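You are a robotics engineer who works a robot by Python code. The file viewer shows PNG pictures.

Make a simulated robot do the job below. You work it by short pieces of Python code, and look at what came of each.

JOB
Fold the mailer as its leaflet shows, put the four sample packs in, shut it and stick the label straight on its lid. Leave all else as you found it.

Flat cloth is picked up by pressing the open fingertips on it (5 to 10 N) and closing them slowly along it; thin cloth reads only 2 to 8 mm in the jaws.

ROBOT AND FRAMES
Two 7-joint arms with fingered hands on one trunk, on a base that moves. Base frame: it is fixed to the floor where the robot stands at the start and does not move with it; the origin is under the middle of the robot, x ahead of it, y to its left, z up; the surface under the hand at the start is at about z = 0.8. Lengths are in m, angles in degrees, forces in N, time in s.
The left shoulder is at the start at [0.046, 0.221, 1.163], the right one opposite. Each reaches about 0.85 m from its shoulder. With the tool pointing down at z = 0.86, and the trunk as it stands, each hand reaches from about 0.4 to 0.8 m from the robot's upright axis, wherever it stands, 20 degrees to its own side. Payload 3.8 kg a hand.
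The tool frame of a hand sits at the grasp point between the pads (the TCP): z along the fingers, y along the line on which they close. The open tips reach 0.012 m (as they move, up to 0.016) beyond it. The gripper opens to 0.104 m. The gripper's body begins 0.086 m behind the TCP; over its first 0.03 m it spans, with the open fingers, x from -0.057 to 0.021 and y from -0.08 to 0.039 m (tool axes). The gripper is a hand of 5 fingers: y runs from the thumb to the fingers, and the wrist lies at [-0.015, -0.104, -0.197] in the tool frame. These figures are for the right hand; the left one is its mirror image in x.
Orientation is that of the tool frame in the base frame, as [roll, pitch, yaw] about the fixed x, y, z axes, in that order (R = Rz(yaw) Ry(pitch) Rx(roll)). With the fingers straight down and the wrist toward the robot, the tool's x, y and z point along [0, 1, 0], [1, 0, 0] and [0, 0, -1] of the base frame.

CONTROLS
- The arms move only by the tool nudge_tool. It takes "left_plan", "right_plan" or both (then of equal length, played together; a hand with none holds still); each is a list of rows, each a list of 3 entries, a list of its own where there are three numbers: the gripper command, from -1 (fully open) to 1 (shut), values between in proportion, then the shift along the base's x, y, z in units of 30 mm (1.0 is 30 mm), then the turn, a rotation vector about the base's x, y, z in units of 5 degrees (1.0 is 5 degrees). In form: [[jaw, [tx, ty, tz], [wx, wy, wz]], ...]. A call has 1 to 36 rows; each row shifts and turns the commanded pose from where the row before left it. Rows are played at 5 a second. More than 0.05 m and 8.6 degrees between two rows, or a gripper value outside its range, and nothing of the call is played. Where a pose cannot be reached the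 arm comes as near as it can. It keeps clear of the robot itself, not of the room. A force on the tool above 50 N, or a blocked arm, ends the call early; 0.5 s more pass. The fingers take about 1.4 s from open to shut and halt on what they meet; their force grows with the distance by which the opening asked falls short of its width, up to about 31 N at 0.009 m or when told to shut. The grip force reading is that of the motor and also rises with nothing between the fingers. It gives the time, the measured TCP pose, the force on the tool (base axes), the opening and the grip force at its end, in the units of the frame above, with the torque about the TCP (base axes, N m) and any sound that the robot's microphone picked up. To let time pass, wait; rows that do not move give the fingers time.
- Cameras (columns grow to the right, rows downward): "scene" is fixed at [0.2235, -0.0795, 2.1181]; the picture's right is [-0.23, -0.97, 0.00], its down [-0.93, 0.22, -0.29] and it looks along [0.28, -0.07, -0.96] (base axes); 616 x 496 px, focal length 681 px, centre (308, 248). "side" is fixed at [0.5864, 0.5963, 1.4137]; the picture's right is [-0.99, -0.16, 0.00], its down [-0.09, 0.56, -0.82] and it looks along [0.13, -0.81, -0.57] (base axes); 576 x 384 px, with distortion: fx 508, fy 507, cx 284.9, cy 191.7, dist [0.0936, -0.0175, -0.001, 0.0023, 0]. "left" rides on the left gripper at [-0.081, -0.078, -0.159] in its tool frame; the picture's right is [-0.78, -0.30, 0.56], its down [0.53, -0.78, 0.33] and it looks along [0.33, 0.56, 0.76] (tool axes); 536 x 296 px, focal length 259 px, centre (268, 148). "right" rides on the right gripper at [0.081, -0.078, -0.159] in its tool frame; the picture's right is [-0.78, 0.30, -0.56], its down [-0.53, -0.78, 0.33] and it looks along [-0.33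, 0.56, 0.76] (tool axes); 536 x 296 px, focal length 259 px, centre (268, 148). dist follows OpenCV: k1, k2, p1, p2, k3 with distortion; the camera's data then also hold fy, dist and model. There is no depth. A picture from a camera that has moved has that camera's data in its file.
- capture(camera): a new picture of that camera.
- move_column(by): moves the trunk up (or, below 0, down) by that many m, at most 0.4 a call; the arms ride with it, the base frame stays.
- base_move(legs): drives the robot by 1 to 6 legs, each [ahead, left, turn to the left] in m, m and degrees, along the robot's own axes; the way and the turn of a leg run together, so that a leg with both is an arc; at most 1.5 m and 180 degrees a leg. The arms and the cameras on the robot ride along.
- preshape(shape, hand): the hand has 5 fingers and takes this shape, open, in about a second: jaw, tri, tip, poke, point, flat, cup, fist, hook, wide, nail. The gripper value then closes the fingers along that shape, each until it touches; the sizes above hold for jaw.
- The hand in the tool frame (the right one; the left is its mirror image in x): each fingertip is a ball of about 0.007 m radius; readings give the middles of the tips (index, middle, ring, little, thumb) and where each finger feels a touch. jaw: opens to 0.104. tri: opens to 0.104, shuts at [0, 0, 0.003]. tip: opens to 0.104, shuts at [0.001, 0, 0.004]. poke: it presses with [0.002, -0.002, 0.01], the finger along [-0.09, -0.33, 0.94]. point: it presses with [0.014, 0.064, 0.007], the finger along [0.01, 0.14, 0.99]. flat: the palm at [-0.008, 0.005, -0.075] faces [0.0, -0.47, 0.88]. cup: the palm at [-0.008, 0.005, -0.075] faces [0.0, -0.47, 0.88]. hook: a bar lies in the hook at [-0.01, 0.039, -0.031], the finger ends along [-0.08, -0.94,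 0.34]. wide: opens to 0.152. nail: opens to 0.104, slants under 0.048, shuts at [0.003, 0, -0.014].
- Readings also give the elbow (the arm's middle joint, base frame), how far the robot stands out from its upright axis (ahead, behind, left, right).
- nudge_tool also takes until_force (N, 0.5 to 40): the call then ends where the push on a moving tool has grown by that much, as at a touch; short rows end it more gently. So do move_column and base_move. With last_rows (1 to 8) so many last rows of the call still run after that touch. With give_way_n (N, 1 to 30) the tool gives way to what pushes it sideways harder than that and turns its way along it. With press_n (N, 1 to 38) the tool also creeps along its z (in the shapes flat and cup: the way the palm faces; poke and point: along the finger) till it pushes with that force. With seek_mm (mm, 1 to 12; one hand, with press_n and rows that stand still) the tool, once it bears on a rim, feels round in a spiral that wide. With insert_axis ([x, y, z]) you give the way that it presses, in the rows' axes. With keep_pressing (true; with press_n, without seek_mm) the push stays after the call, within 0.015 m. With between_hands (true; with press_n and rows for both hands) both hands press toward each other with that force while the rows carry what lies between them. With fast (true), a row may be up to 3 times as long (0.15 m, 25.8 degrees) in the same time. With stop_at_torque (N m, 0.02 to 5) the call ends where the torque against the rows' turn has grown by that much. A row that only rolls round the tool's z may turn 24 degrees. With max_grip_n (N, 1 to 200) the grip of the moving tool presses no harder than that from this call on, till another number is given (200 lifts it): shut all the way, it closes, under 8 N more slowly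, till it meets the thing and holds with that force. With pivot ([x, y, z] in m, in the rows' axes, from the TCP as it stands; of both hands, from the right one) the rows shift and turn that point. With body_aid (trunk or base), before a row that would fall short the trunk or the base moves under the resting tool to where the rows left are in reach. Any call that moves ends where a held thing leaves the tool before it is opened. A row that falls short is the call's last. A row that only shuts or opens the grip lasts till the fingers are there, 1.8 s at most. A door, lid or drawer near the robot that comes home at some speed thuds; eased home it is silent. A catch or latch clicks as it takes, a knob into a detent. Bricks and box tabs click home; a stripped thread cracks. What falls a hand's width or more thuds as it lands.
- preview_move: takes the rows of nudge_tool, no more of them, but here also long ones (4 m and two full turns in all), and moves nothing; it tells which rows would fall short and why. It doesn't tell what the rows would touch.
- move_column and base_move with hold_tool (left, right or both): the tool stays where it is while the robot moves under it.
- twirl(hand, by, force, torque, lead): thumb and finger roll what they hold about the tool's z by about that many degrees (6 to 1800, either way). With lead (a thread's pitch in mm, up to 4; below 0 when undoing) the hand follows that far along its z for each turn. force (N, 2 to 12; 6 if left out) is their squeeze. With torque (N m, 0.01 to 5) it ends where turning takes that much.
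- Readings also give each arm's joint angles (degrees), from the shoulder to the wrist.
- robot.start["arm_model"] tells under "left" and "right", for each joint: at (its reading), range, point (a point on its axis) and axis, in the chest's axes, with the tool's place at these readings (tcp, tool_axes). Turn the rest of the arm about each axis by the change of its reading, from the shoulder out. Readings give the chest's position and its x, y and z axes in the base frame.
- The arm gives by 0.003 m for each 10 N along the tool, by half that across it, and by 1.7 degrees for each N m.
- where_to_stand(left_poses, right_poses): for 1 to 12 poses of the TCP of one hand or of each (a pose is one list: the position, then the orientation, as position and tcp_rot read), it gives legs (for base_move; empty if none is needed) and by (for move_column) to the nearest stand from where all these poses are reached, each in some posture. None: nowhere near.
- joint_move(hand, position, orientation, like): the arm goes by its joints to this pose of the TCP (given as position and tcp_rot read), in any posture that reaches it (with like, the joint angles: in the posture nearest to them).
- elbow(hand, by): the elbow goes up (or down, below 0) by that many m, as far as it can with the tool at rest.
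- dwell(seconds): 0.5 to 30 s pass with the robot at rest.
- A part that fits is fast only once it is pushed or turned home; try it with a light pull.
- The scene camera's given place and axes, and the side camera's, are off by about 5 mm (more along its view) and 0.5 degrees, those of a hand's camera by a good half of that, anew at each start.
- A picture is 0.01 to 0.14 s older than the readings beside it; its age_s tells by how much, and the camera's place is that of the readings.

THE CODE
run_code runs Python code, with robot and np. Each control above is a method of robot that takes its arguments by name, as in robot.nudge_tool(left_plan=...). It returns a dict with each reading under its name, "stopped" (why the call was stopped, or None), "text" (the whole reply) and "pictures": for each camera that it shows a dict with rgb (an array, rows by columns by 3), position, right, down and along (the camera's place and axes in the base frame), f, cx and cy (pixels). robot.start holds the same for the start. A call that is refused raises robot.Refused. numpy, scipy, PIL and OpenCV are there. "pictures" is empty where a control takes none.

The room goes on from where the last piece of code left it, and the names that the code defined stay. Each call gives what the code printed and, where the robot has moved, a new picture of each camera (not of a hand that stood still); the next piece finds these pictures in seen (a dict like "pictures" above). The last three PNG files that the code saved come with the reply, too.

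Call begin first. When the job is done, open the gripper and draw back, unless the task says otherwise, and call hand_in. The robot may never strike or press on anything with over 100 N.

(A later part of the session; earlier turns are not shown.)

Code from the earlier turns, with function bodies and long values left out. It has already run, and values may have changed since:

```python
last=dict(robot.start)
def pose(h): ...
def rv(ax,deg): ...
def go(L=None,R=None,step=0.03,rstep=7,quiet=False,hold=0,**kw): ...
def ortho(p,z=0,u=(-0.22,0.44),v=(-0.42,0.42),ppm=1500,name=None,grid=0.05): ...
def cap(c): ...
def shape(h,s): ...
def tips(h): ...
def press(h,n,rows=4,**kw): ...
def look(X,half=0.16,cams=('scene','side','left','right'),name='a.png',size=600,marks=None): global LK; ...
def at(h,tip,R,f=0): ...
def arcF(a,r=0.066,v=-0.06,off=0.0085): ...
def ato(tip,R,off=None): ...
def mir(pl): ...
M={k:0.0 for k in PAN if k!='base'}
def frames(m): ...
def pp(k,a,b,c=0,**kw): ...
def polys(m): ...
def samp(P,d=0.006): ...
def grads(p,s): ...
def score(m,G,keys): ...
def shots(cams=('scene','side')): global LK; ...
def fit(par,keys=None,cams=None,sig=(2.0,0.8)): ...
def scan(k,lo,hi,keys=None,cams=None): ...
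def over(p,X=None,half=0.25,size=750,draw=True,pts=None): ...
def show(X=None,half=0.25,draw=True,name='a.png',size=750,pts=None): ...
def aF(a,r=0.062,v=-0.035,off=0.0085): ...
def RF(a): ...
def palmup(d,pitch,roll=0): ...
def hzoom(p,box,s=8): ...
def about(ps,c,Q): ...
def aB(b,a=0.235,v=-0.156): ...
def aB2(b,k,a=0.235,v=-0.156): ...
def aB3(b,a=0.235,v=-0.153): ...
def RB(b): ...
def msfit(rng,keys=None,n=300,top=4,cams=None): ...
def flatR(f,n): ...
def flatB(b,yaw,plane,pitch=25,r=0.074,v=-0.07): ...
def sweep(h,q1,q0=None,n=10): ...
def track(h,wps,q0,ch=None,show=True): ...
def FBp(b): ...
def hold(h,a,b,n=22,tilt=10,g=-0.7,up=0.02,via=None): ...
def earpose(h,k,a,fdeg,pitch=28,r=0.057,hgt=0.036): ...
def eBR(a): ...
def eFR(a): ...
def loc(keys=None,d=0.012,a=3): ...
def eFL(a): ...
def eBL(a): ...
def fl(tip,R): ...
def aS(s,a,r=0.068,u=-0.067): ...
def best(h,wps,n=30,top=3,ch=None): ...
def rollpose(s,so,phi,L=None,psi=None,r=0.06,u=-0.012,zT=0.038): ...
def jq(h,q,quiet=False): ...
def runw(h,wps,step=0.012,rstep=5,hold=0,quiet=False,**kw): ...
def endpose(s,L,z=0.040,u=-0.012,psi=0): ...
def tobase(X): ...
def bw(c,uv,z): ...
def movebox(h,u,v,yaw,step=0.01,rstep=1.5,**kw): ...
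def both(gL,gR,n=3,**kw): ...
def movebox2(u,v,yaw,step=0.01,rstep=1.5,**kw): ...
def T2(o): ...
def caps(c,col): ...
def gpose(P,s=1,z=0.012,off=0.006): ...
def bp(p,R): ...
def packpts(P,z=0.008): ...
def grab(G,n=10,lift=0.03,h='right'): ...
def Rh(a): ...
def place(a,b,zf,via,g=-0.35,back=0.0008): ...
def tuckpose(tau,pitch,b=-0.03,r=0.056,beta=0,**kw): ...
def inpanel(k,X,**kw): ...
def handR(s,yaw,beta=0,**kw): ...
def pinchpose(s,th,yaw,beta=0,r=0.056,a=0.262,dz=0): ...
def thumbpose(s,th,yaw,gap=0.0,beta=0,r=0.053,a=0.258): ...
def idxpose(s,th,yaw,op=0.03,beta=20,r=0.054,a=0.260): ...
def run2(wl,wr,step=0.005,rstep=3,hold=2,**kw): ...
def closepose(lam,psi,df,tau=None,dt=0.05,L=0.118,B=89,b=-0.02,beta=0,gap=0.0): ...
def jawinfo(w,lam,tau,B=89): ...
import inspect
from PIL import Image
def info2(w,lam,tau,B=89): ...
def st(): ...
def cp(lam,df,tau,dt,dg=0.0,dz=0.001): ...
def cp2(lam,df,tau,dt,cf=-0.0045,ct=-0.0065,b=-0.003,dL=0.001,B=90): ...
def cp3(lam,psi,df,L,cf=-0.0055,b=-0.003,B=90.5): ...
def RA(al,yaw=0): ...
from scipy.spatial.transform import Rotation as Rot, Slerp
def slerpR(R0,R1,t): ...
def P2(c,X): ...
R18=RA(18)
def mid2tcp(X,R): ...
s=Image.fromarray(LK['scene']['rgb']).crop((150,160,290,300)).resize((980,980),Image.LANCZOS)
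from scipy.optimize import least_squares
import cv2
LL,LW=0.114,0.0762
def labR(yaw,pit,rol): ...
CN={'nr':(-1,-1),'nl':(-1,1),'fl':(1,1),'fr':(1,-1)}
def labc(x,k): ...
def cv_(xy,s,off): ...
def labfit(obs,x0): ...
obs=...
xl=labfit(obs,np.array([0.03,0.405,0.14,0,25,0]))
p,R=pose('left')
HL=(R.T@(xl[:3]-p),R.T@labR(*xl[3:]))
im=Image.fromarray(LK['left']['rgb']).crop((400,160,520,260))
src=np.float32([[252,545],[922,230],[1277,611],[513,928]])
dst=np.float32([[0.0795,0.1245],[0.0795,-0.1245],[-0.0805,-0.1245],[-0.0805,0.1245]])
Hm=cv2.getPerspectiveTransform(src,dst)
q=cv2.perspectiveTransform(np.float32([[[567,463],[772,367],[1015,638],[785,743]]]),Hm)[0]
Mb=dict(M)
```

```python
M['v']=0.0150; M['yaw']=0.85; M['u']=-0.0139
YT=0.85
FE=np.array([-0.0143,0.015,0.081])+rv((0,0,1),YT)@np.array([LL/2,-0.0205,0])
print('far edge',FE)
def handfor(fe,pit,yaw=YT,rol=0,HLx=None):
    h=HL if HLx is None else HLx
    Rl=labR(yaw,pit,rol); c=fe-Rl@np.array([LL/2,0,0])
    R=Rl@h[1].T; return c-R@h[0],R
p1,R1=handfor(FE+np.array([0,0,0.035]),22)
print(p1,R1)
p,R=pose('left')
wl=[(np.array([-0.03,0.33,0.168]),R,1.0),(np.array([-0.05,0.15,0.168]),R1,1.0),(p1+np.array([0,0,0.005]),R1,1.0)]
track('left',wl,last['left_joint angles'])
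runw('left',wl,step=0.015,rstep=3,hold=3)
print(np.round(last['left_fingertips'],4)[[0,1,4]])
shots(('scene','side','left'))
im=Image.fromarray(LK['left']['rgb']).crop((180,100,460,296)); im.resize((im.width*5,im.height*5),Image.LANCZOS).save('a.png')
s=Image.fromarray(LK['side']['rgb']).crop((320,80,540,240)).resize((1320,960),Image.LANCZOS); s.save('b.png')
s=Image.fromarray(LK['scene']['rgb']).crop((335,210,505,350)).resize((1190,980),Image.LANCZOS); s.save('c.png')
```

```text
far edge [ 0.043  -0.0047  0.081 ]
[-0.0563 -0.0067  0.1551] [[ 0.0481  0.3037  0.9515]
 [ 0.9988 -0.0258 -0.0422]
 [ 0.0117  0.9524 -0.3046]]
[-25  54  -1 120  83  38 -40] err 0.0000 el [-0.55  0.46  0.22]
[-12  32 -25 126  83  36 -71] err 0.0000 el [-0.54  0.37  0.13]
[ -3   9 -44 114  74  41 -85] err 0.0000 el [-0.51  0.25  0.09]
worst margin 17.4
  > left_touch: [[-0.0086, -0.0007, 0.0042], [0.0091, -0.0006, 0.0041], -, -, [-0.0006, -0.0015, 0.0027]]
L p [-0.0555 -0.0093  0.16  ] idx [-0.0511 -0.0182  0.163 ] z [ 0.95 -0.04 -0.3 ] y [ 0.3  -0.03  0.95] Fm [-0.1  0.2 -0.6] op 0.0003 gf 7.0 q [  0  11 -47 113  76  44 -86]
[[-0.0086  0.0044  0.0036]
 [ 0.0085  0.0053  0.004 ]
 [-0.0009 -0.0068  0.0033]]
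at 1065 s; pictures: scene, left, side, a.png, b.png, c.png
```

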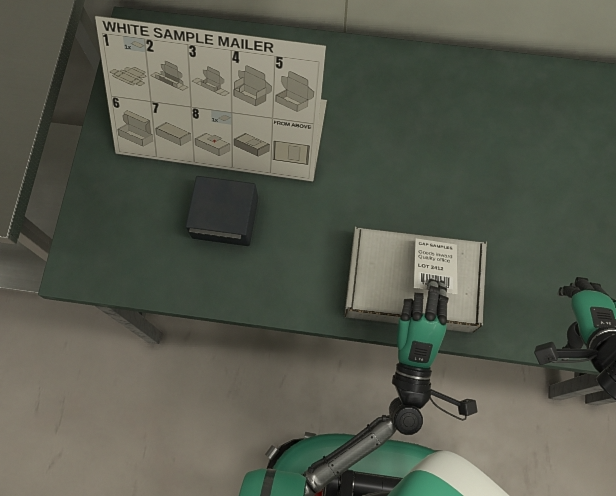

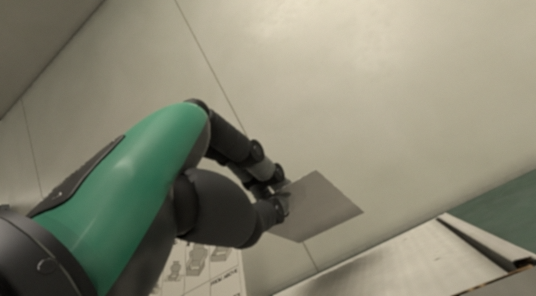

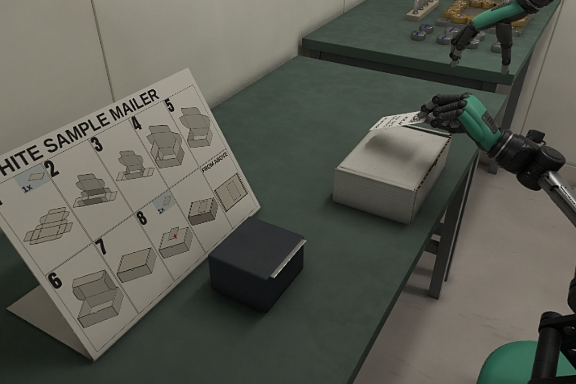

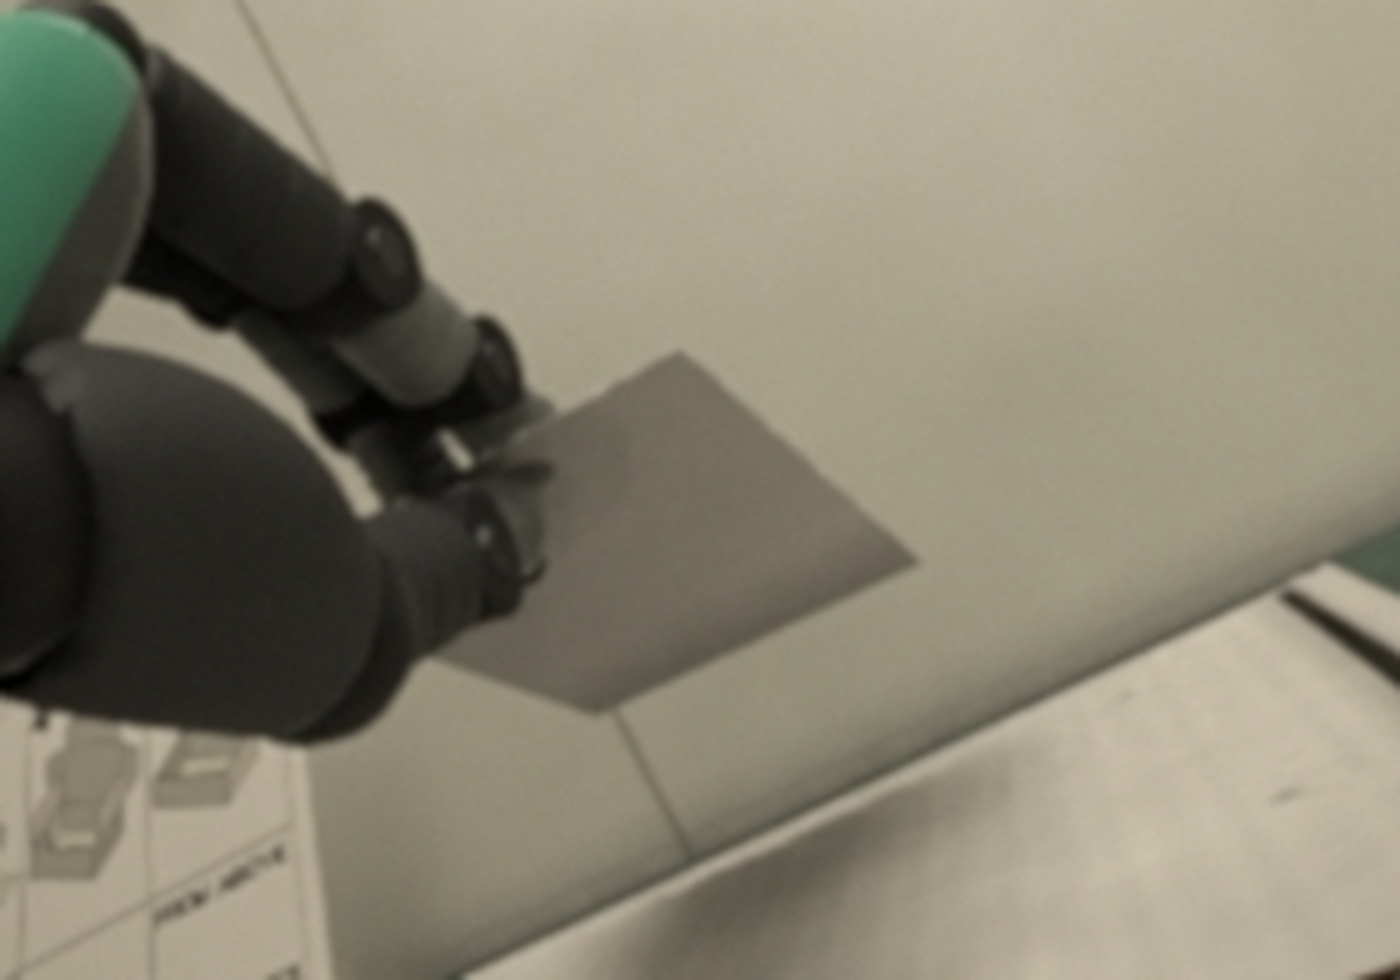

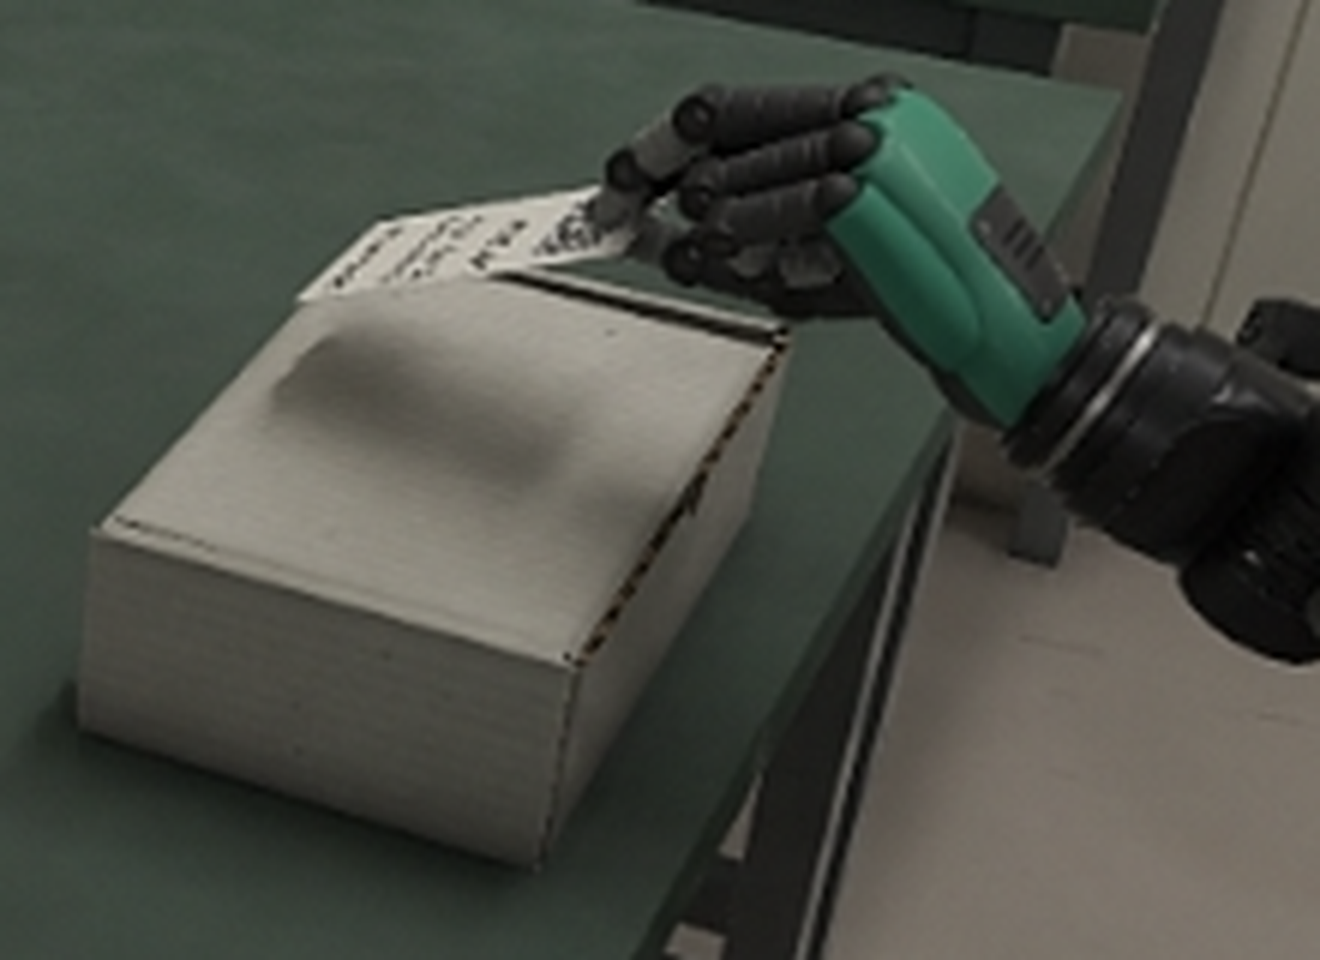

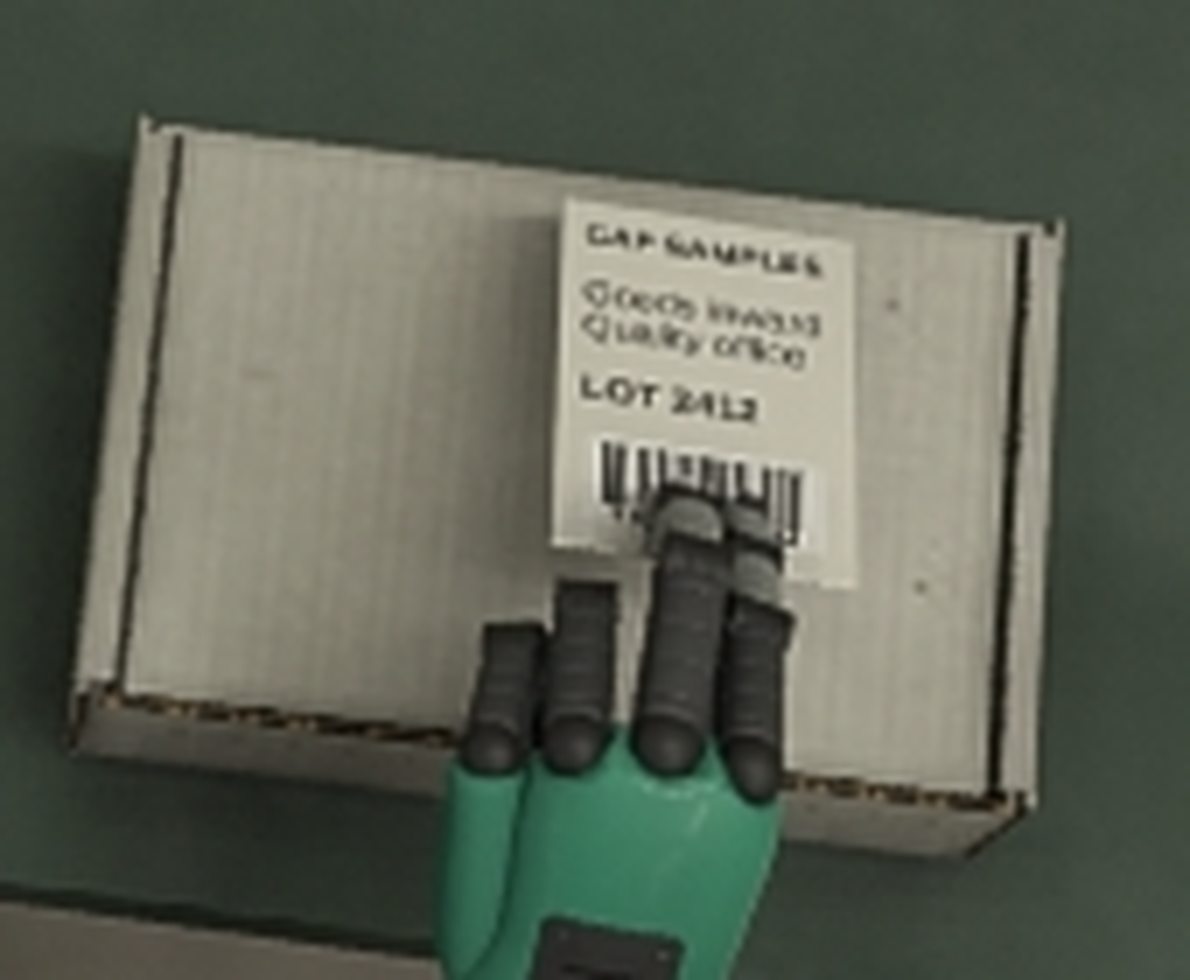

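```python
obs=[('left','nr',cv_((680,349),5,(180,100))),('left','fr',cv_((920,562),5,(180,100))),('left','fl',cv_((596,714),5,(180,100))),
('side','fl',cv_((296,300),6,(320,80))),('side','fr',cv_((375,222),6,(320,80))),
('scene','fl',cv_((567,198),7,(335,210))),('scene','fr',cv_((855,243),7,(335,210))),('scene','nr',cv_((857,588),7,(335,210))),('scene','nl',cv_((553,545),7,(335,210)))]
xl=labfit(obs,np.array([-0.01,-0.005,0.14,0,22,0]))
p,R=pose('left')
print('in hand',np.round(R.T@(xl[:3]-p),4),np.round(R.T@labR(*xl[3:]),3))
# thumb IP joint
from scipy.optimize import least_squares
f=lambda X: np.concatenate([P2('side',X)-cv_((685,262),6,(320,80)),P2('left',X-np.array([0,0.016,0]))-cv_((487,540),5,(180,100))])
s=least_squares(f,p,x_scale=[.001]*3); print('IP',s.x,s.fun,R.T@(s.x-p))
pr,Rr=pose('right'); RR=Rh(90+YT)
wr=[(np.array([-0.04,-0.2,0.2]),slerpR(Rr,RR,0.4),-1),(np.array([0.03,-0.15,0.19]),RR,-1),(np.array([0.035,-0.005,0.18]),RR,-1),(np.array([0.035,-0.005,0.09]),RR,-1)]
track('right',wr,last['right_joint angles'])
```

```text
[-0.0089 -0.0084  0.1404  0.0129 22.5236  2.1425] res [ 0.1 -0.1  0.1 -0.5 -0.1 -0.3 -0.4  0.9  0.6  0.7 -0.1 -0.  -0.3 -0.2  0.   0.3 -0.1 -0.3]
in hand [ 0.0028 -0.0046  0.0503] [[ 0.037  0.999 -0.007]
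 [-0.087  0.01   0.996]
 [ 0.996 -0.036  0.087]]
IP [-0.0756  0.0011  0.151 ] [-0.1957  1.3674 -0.0149 -0.4513] [ 0.0094 -0.0149 -0.0169]
[ 76  71 -65 118  81 -62  10] err 0.0000 el [-0.36 -0.49  0.35]
[ 81  41 -64  75 107 -83 -60] err 0.0000 el [-0.25 -0.39  0.33]
[ 83  23 -69  69 101 -75 -49] err 0.0000 el [-0.21 -0.31  0.33]
[ 75  22 -71  66  98 -68 -56] err 0.0000 el [-0.21 -0.3   0.29]
worst margin 9.1
at 1065 s; pictures: none, as the robot has not moved
```

```python
HL=(R.T@(xl[:3]-p),R.T@labR(*xl[3:]))
shape('right','tip')
runw('right',[(wr[0][0],wr[0][1],0.3),(wr[1][0],RR,0.3),(np.array([0.036,-0.03,0.18]),RR,0.3)],step=0.015,rstep=6,hold=2)
print(np.round(last['right_fingertips'],4))
p1,R1=handfor(FE+np.array([0,0,0.010]),20)
go(L=(p1,R1),step=0.005,rstep=1.5,hold=3)
shots(('scene','side','left','right'))
def labpts(x,n=12):
    ks=['nr','nl','fl','fr']; out=[]
    for i in range(4):
        a,b=labc(x,ks[i]),labc(x,ks[(i+1)%4])
        out+= [a+(b-a)*t for t in np.linspace(0,1,n,endpoint=False)]
    return np.array(out)
def labshow(x,name='a.png',cams=('scene','side','left','right'),draw=True,S=750):
    from PIL import ImageDraw
    can=Image.new('RGB',(2*S,2*S if len(cams)>2 else S))
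    info={}
    for i,c in enumerate(cams):
        P=np.array([P2(c,X) for X in labpts(x)]); cx,cy=(P.max(0)+P.min(0))/2; h=int(max(np.ptp(P,axis=0))*0.5+22)
        x0,y0=int(cx-h),int(cy-h); s=S/(2*h)
        im=Image.fromarray(LK[c]['rgb']).crop((x0,y0,x0+2*h,y0+2*h)).resize((S,S),Image.BICUBIC)
        d=ImageDraw.Draw(im)
        if draw:
            for q in P:
                X,Y=(q[0]+0.5-x0)*s-0.5,(q[1]+0.5-y0)*s-0.5; d.ellipse([X-1.2,Y-1.2,X+1.2,Y+1.2],fill=(255,0,0))
        can.paste(im,((i%2)*S,(i//2)*S)); info[c]=(s,(x0,y0),((i%2)*S,(i//2)*S))
    can.save(name); return info
def xfromhand():
    p,R=pose('left'); Rl=R@HL[1]; e=Rot.from_matrix(Rl).as_euler('ZYX',degrees=True)
    return np.concatenate([p+R@HL[0],e])
xl=xfromhand(); print(xl); INF=labshow(xl); labshow(xl,'b.png',draw=False)
```

```text
> left_touch: [[-0.0096, -0.0008, 0.0027], [0.0081, -0.0008, 0.0033], -, -, [-0.0005, -0.0007, 0.0025]]
R p [ 0.034  -0.0298  0.1809] idx [ 0.0333 -0.0051  0.1771] z [-0.   -0.01 -1.  ] y [-0.01  1.   -0.01] Fm [0.  0.2 0.2] op 0.0337 gf 0.1 q [ 81  26 -66  72 100 -78 -50]
[[ 0.0004  0.0247  0.0036]
 [-0.009  -0.0043 -0.0481]
 [-0.0256 -0.0074 -0.055 ]
 [-0.0372 -0.0081 -0.0611]
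 [-0.0004 -0.0263  0.0022]]
  > left_touch: [[-0.0092, -0.0001, 0.0024], [0.0079, -0.0006, 0.0026], -, -, [0.0005, -0.0008, 0.0032]]
L p [-0.0586 -0.0056  0.1277] idx [-0.0541 -0.0142  0.1311] z [ 0.96 -0.02 -0.26] y [0.26 0.01 0.96] Fm [-0.  -0.2 -0. ] op 0.0003 gf 6.8 q [  1  12 -49 105  69  52 -75]
[-0.0113 -0.0038  0.11    1.1136 20.1923  0.2172]
at 1074 s; pictures: scene, right, left, side, a.png, b.png
```

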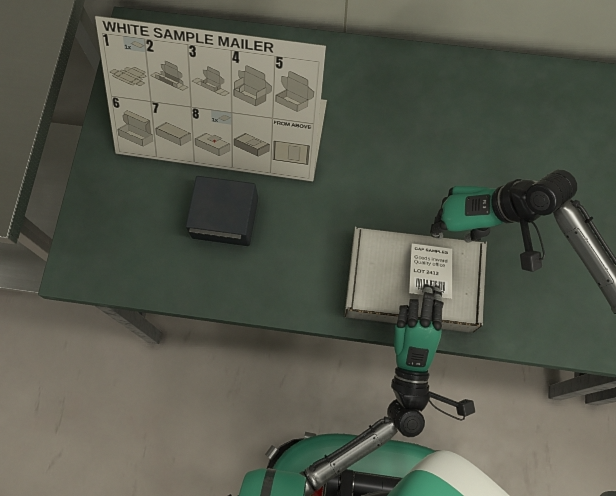

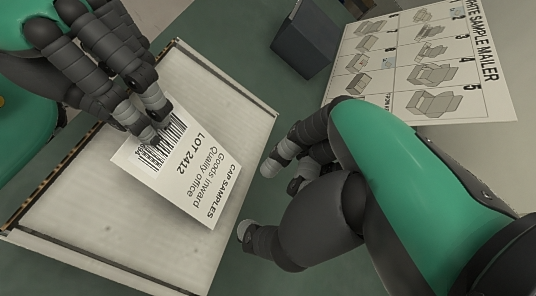

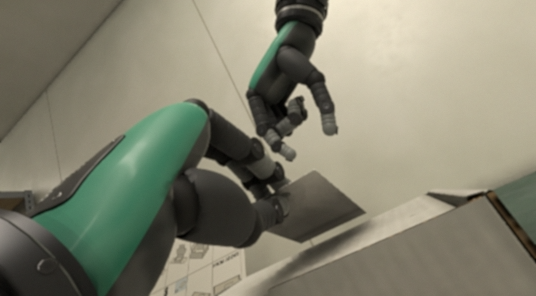

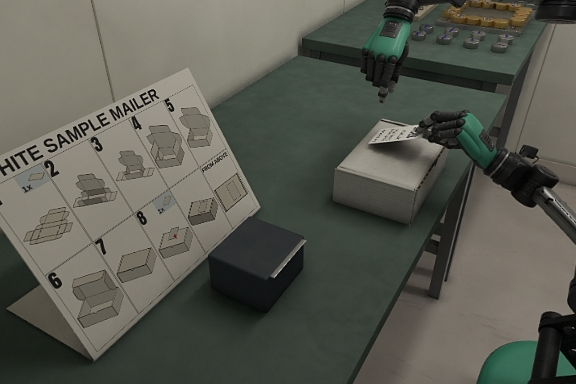

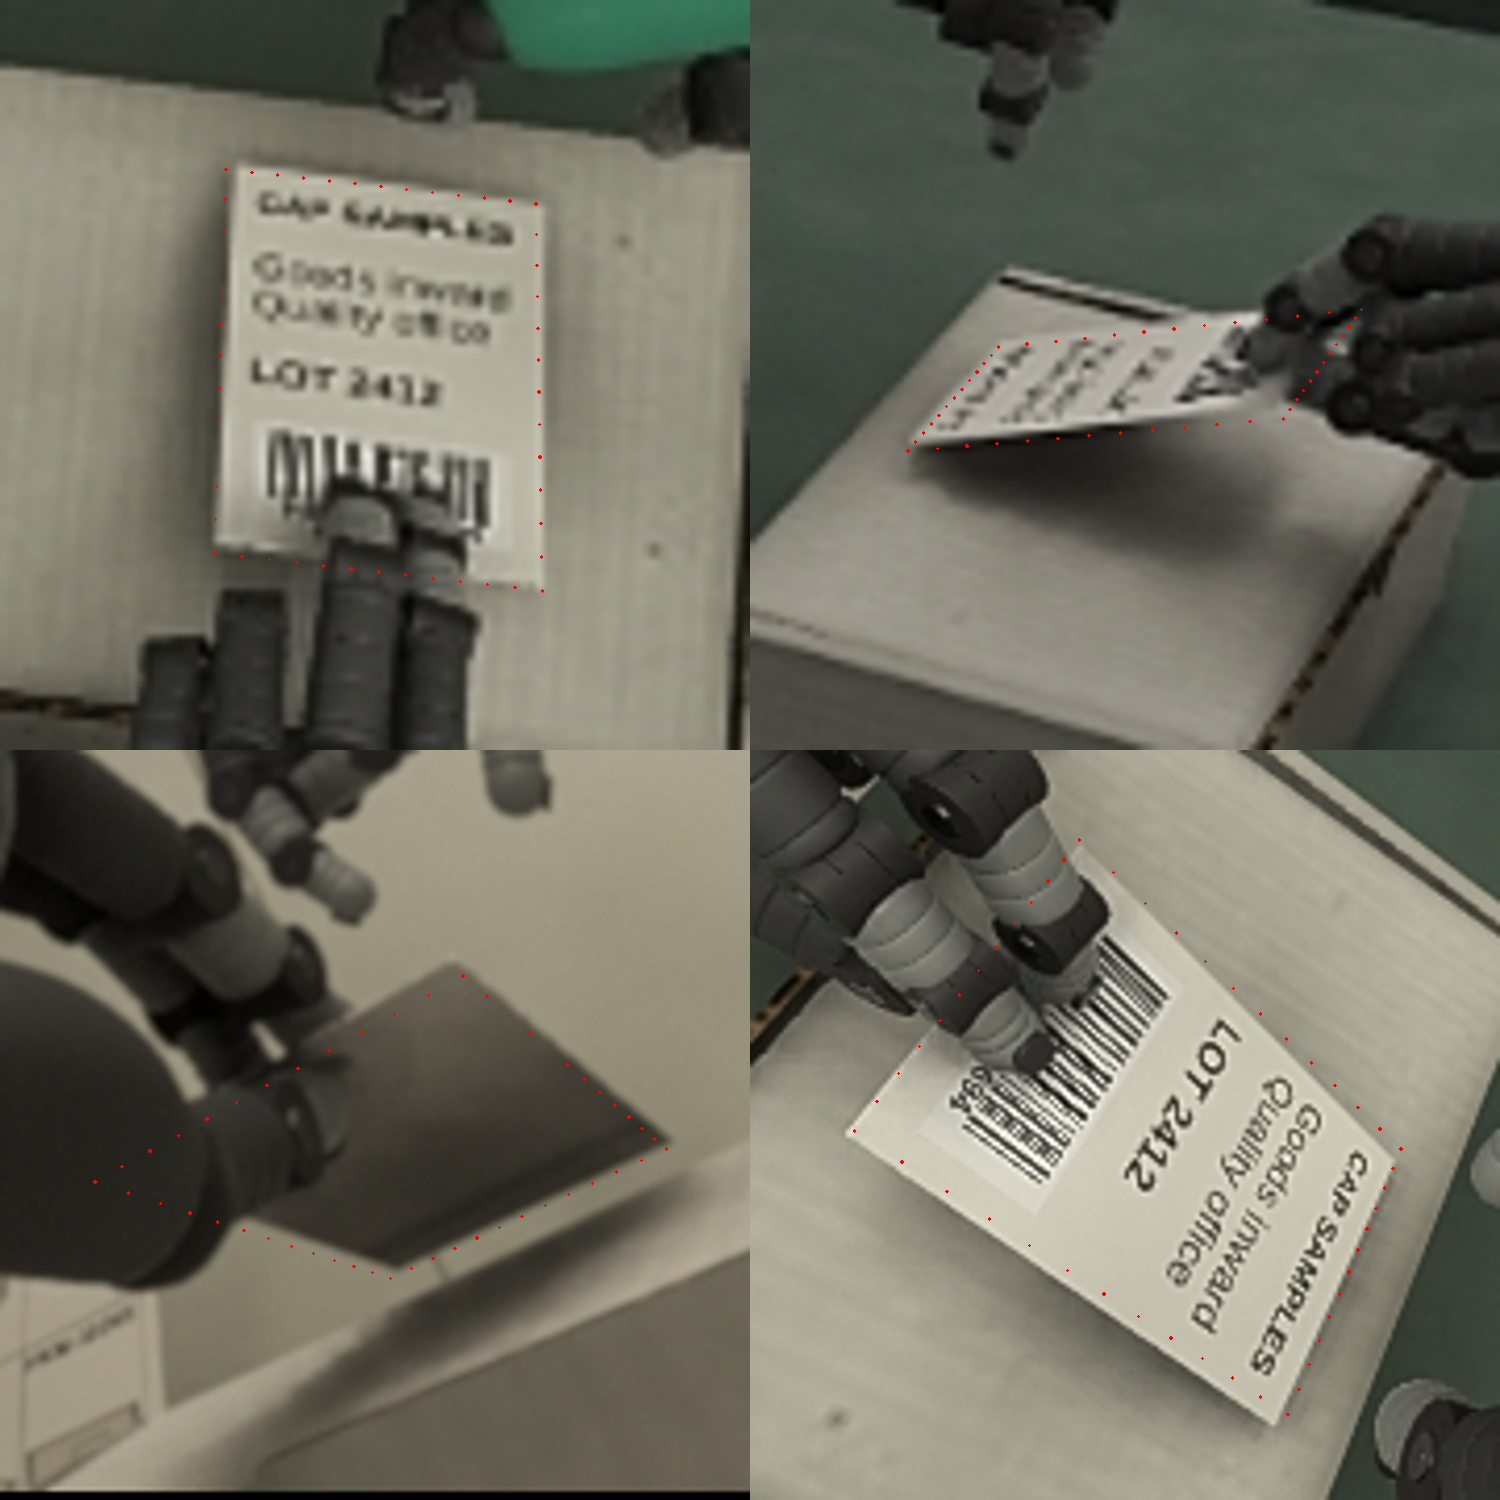

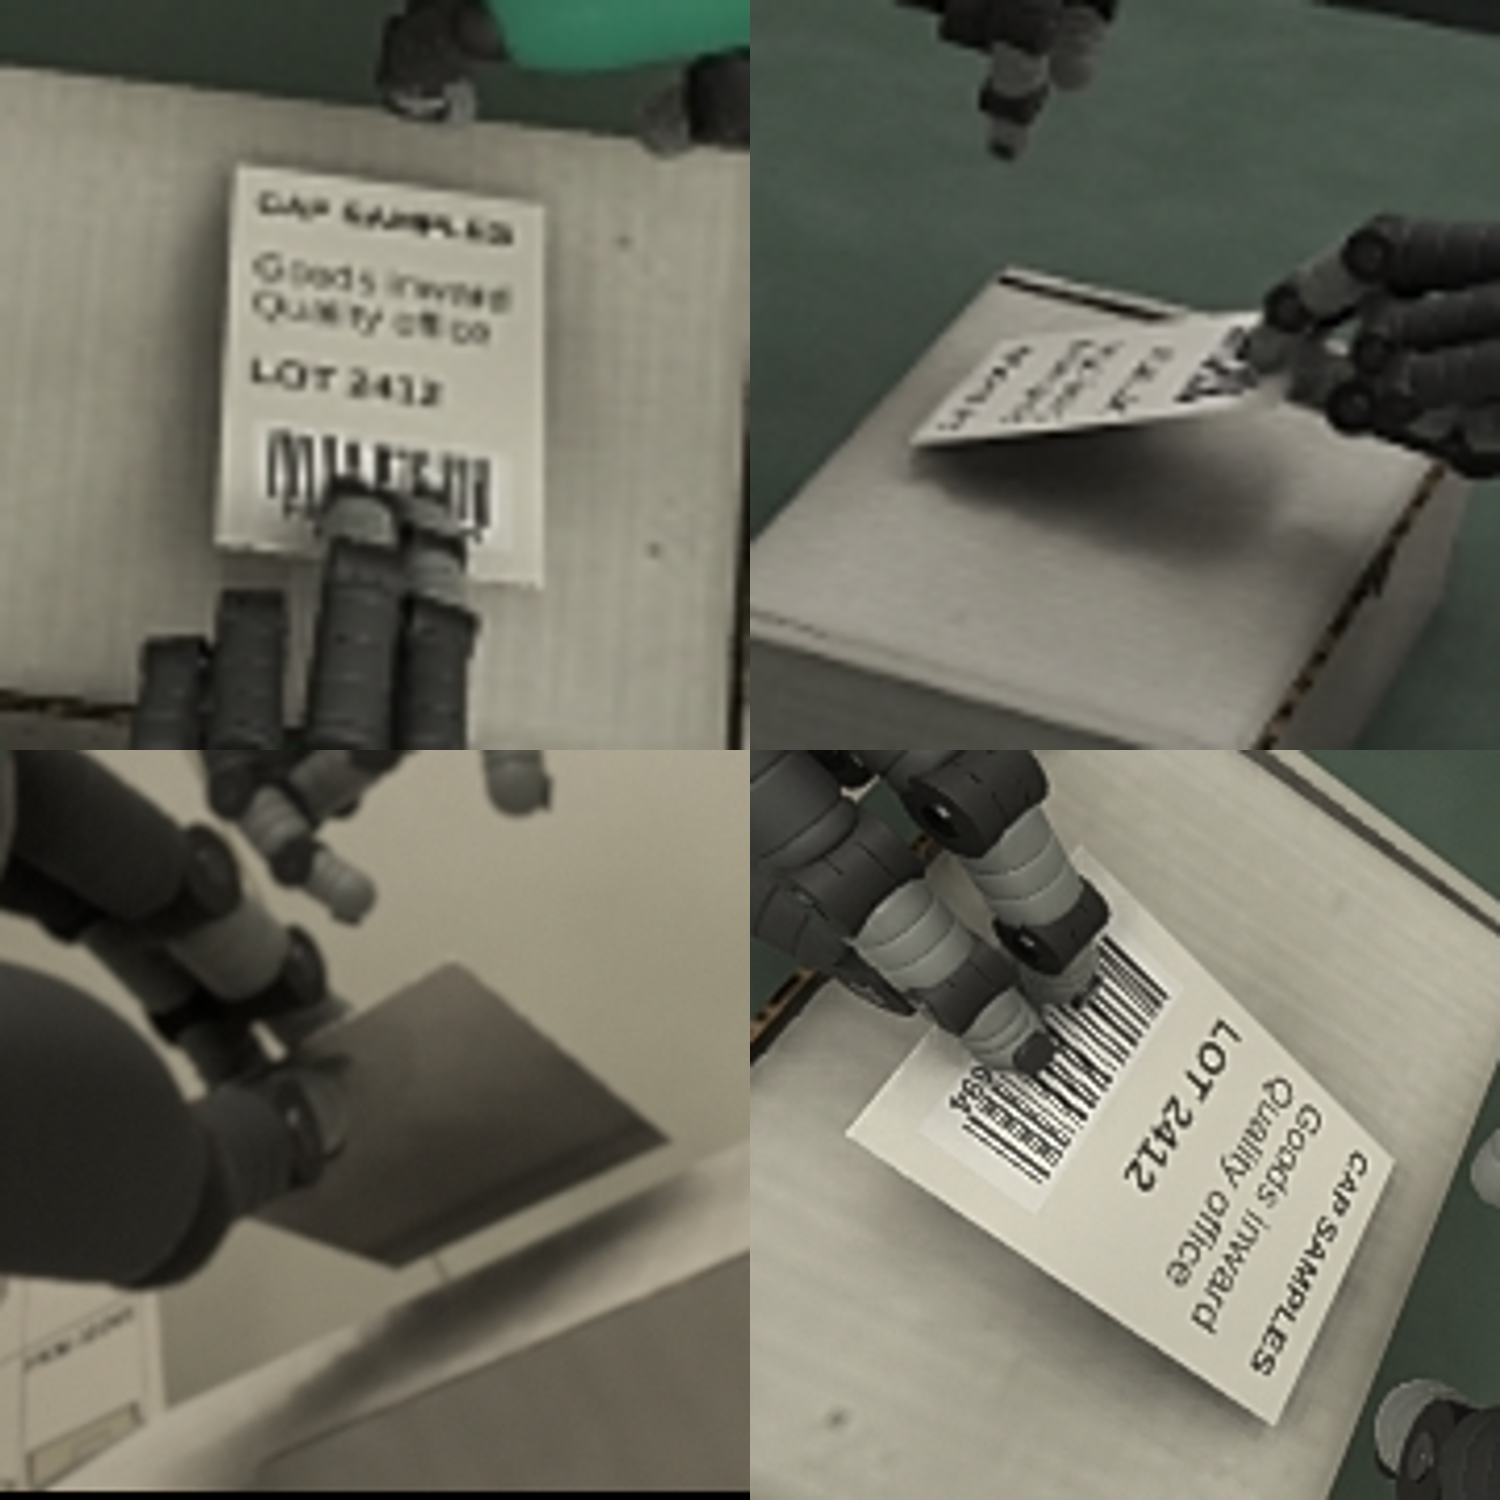

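```python
def pk(c,xy):
    s,o,t=INF[c]; return cv_((xy[0]-t[0],xy[1]-t[1]),s,o)
picks={'scene':{'fl':(237,163),'fr':(545,204),'nr':(544,588),'nl':(216,545)},'side':{'fl':(911,443),'fr':(1001,342)},
'left':{'nr':(454,961),'fr':(673,1140),'fl':(397,1270)},'right':{'nr':(846,1133),'nl':(1081,845),'fl':(1395,1160),'fr':(1274,1426)}}
obs=[(c,k,pk(c,v)) for c in picks for k,v in picks[c].items()]
xl=labfit(obs,xl)
xr=labfit([o for o in obs if o[0]=='right'],xl)
xs=labfit([o for o in obs if o[0] in('scene','side')],xl)
for x in (xl,xr,xs): print('far edge',np.round((labc(x,'fl')+labc(x,'fr'))/2,4))
Mb=dict(M)
for cams in [('scene',),('right',)]:
    M.update(Mb); fit(['u','v','yaw'],keys=['lid','F','SL','SR','B'],cams=cams)
M.update(Mb)
def edgefit(c,A,B,n=40,w=3.0,sign=0):
    """sub-pixel edge along the 3D segment A-B in camera c; gives pixel points"""
    from scipy.ndimage import map_coordinates, gaussian_filter
    g=gaussian_filter(LK[c]['rgb'].astype(float).mean(2),0.6); out=[]
    for t in np.linspace(0,1,n):
        X=A+(B-A)*t; q=P2(c,X); d=P2(c,X+(B-A)*0.01)-q; d/=np.linalg.norm(d); nn=np.array([-d[1],d[0]])
        s=np.arange(-w,w+.01,0.1); v=map_coordinates(g,[q[1]+s*nn[1],q[0]+s*nn[0]],order=3); dv=np.gradient(v)
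        dv=np.abs(dv) if sign==0 else sign*dv
        i=np.argmax(dv)
        if 0<i<len(s)-1 and dv[i]>0.25: out.append(q+s[i]*nn)
    return np.array(out)
def heading(c,pts,z):
    X=np.array([bw(c,q,z) for q in pts])[:,:2]
    for _ in range(3):
        m=X.mean(0); d=np.linalg.svd(X-m)[2][0]; r=(X-m)@np.array([-d[1],d[0]]); X=X[np.abs(r)<=max(2*r.std(),1e-4)]
    a=np.degrees(np.arctan2(d[1],d[0])); return round((a+45)%90-45,2),np.round(m,4),len(X),round(r.std()*1e3,2)
for c in ['scene','right']:
    try:
        print(c,'hinge',heading(c,edgefit(c,pp('lid',0.157,-0.09 if c=='right' else -0.02,0),pp('lid',0.157,0.10,0)),0.081))
        zf=labc(xl,'fl')[2]/2+labc(xl,'fr')[2]/2
        a,b=labc(xl,'fl'),labc(xl,'fr')
        print(c,'label far',heading(c,edgefit(c,a+(b-a)*.05,a+(b-a)*.95,w=2.0),zf))
    except Exception as e: print(c,e)
```

```text
[-0.0116 -0.0058  0.1113 -0.122  20.8569 -0.1521] res [ 0.3  0.8  0.5  0.7  0.4  0.6  0.5  0.6  0.1  0.3  0.8 -0.1  1.3  0.   0.7 -0.1  0.8  0.4  0.5 -1.1  0.3 -1.1  0.9 -0.4  1.3 -0.3]
[-0.0116 -0.0059  0.1094 -0.0393 21.1549  0.4447] res [-0.   0.  -0.  -0.1 -0.   0.1  0.  -0.1]
[-0.0107 -0.0048  0.1119  0.0663 20.6932  0.3159] res [-0.2  0.2  0.   0.1  0.1  0.1  0.1 -0.  -0.5  0.   0.2 -0.1]
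far edge [ 0.0417 -0.0059  0.091 ]
far edge [ 0.0415 -0.0059  0.0888]
far edge [ 0.0426 -0.0048  0.0917]
{'u': -0.0141, 'v': 0.0152, 'yaw': 0.9}
{'u': -0.0146, 'v': 0.0137, 'yaw': 1.1}
scene string indices must be integers, not 'str'
right string indices must be integers, not 'str'
at 1074 s; pictures: none, as the robot has not moved
```

```python
p,R=pose('left'); xl[3]=0.0; xl[5]=0.25
HL=(R.T@(xl[:3]-p),R.T@labR(*xl[3:])); print(np.round(HL[0],4))
FE=np.array([0.0428,-0.0054,0.081])
p1,R1=handfor(FE+np.array([0,0,0.007]),20.5,yaw=1.1)
go(L=(p1,R1),step=0.002,rstep=0.5,hold=2)
print(np.round(xfromhand(),4), np.round((labc(xfromhand(),'fl')+labc(xfromhand(),'fr'))/2,4))
p1,R1=handfor(FE+np.array([0,0,-0.002]),20.5,yaw=1.1)
go(L=(p1,R1),step=0.002,rstep=0.5,hold=2)
print(np.round(xfromhand(),4), np.round((labc(xfromhand(),'fl')+labc(xfromhand(),'fr'))/2,4))
print([k for k in last if 'sound' in k or 'hear' in k], last['text'][-300:])
shots(('scene','side','left','right'))
xl=xfromhand(); INF=labshow(xl); labshow(xl,'b.png',draw=False)
```

```text
[ 0.0008 -0.0034  0.0497]
  > left_touch: [[-0.0088, -0.0013, 0.0032], [0.0087, -0.0011, 0.0026], -, -, [-0.001, -0.0004, 0.0027]]
L p [-0.0572 -0.0082  0.1235] idx [-0.0526 -0.0167  0.127 ] z [ 0.97 -0.   -0.25] y [0.25 0.02 0.97] Fm [-0.2  0.3 -0. ] op 0.0003 gf 7.1 q [  2  11 -50 103  67  54 -74]
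[-0.01   -0.0077  0.1076  0.7586 20.2621 -0.1853] [ 0.0435 -0.007   0.0879]
  > left_touch: [[-0.0088, -0.0006, 0.0044], [0.0088, -0.0014, 0.0032], -, -, [-0.0007, -0.0006, 0.0032]]
L p [-0.058  -0.0076  0.1145] idx [-0.0533 -0.0161  0.1181] z [ 0.97  0.01 -0.25] y [0.25 0.03 0.97] Fm [0.3 0.1 0.1] op 0.0003 gf 7.3 q [  2  11 -50 102  67  55 -73]
[-0.0108 -0.0066  0.0986  1.3217 20.2633 -0.2919] [ 0.0427 -0.0054  0.0789]
['heard'] about the tool's z of: [50.0, -40.0]
trunk travel left (down, up): [-0.257, 0.199]
robot x, y, heading: [0.0212, -0.171, -21.0]
stands out: [0.624, 0.349, 0.364, 0.407]
chest position: [0.0223, -0.1715, 1.1839]
chest axes: [[0.9288, -0.3548, -0.107], [0.3569, 0.9341, 0.0], [0.0999, -0.0382, 0.9943]]
at 1076 s; pictures: scene, left, side, a.png, b.png
```

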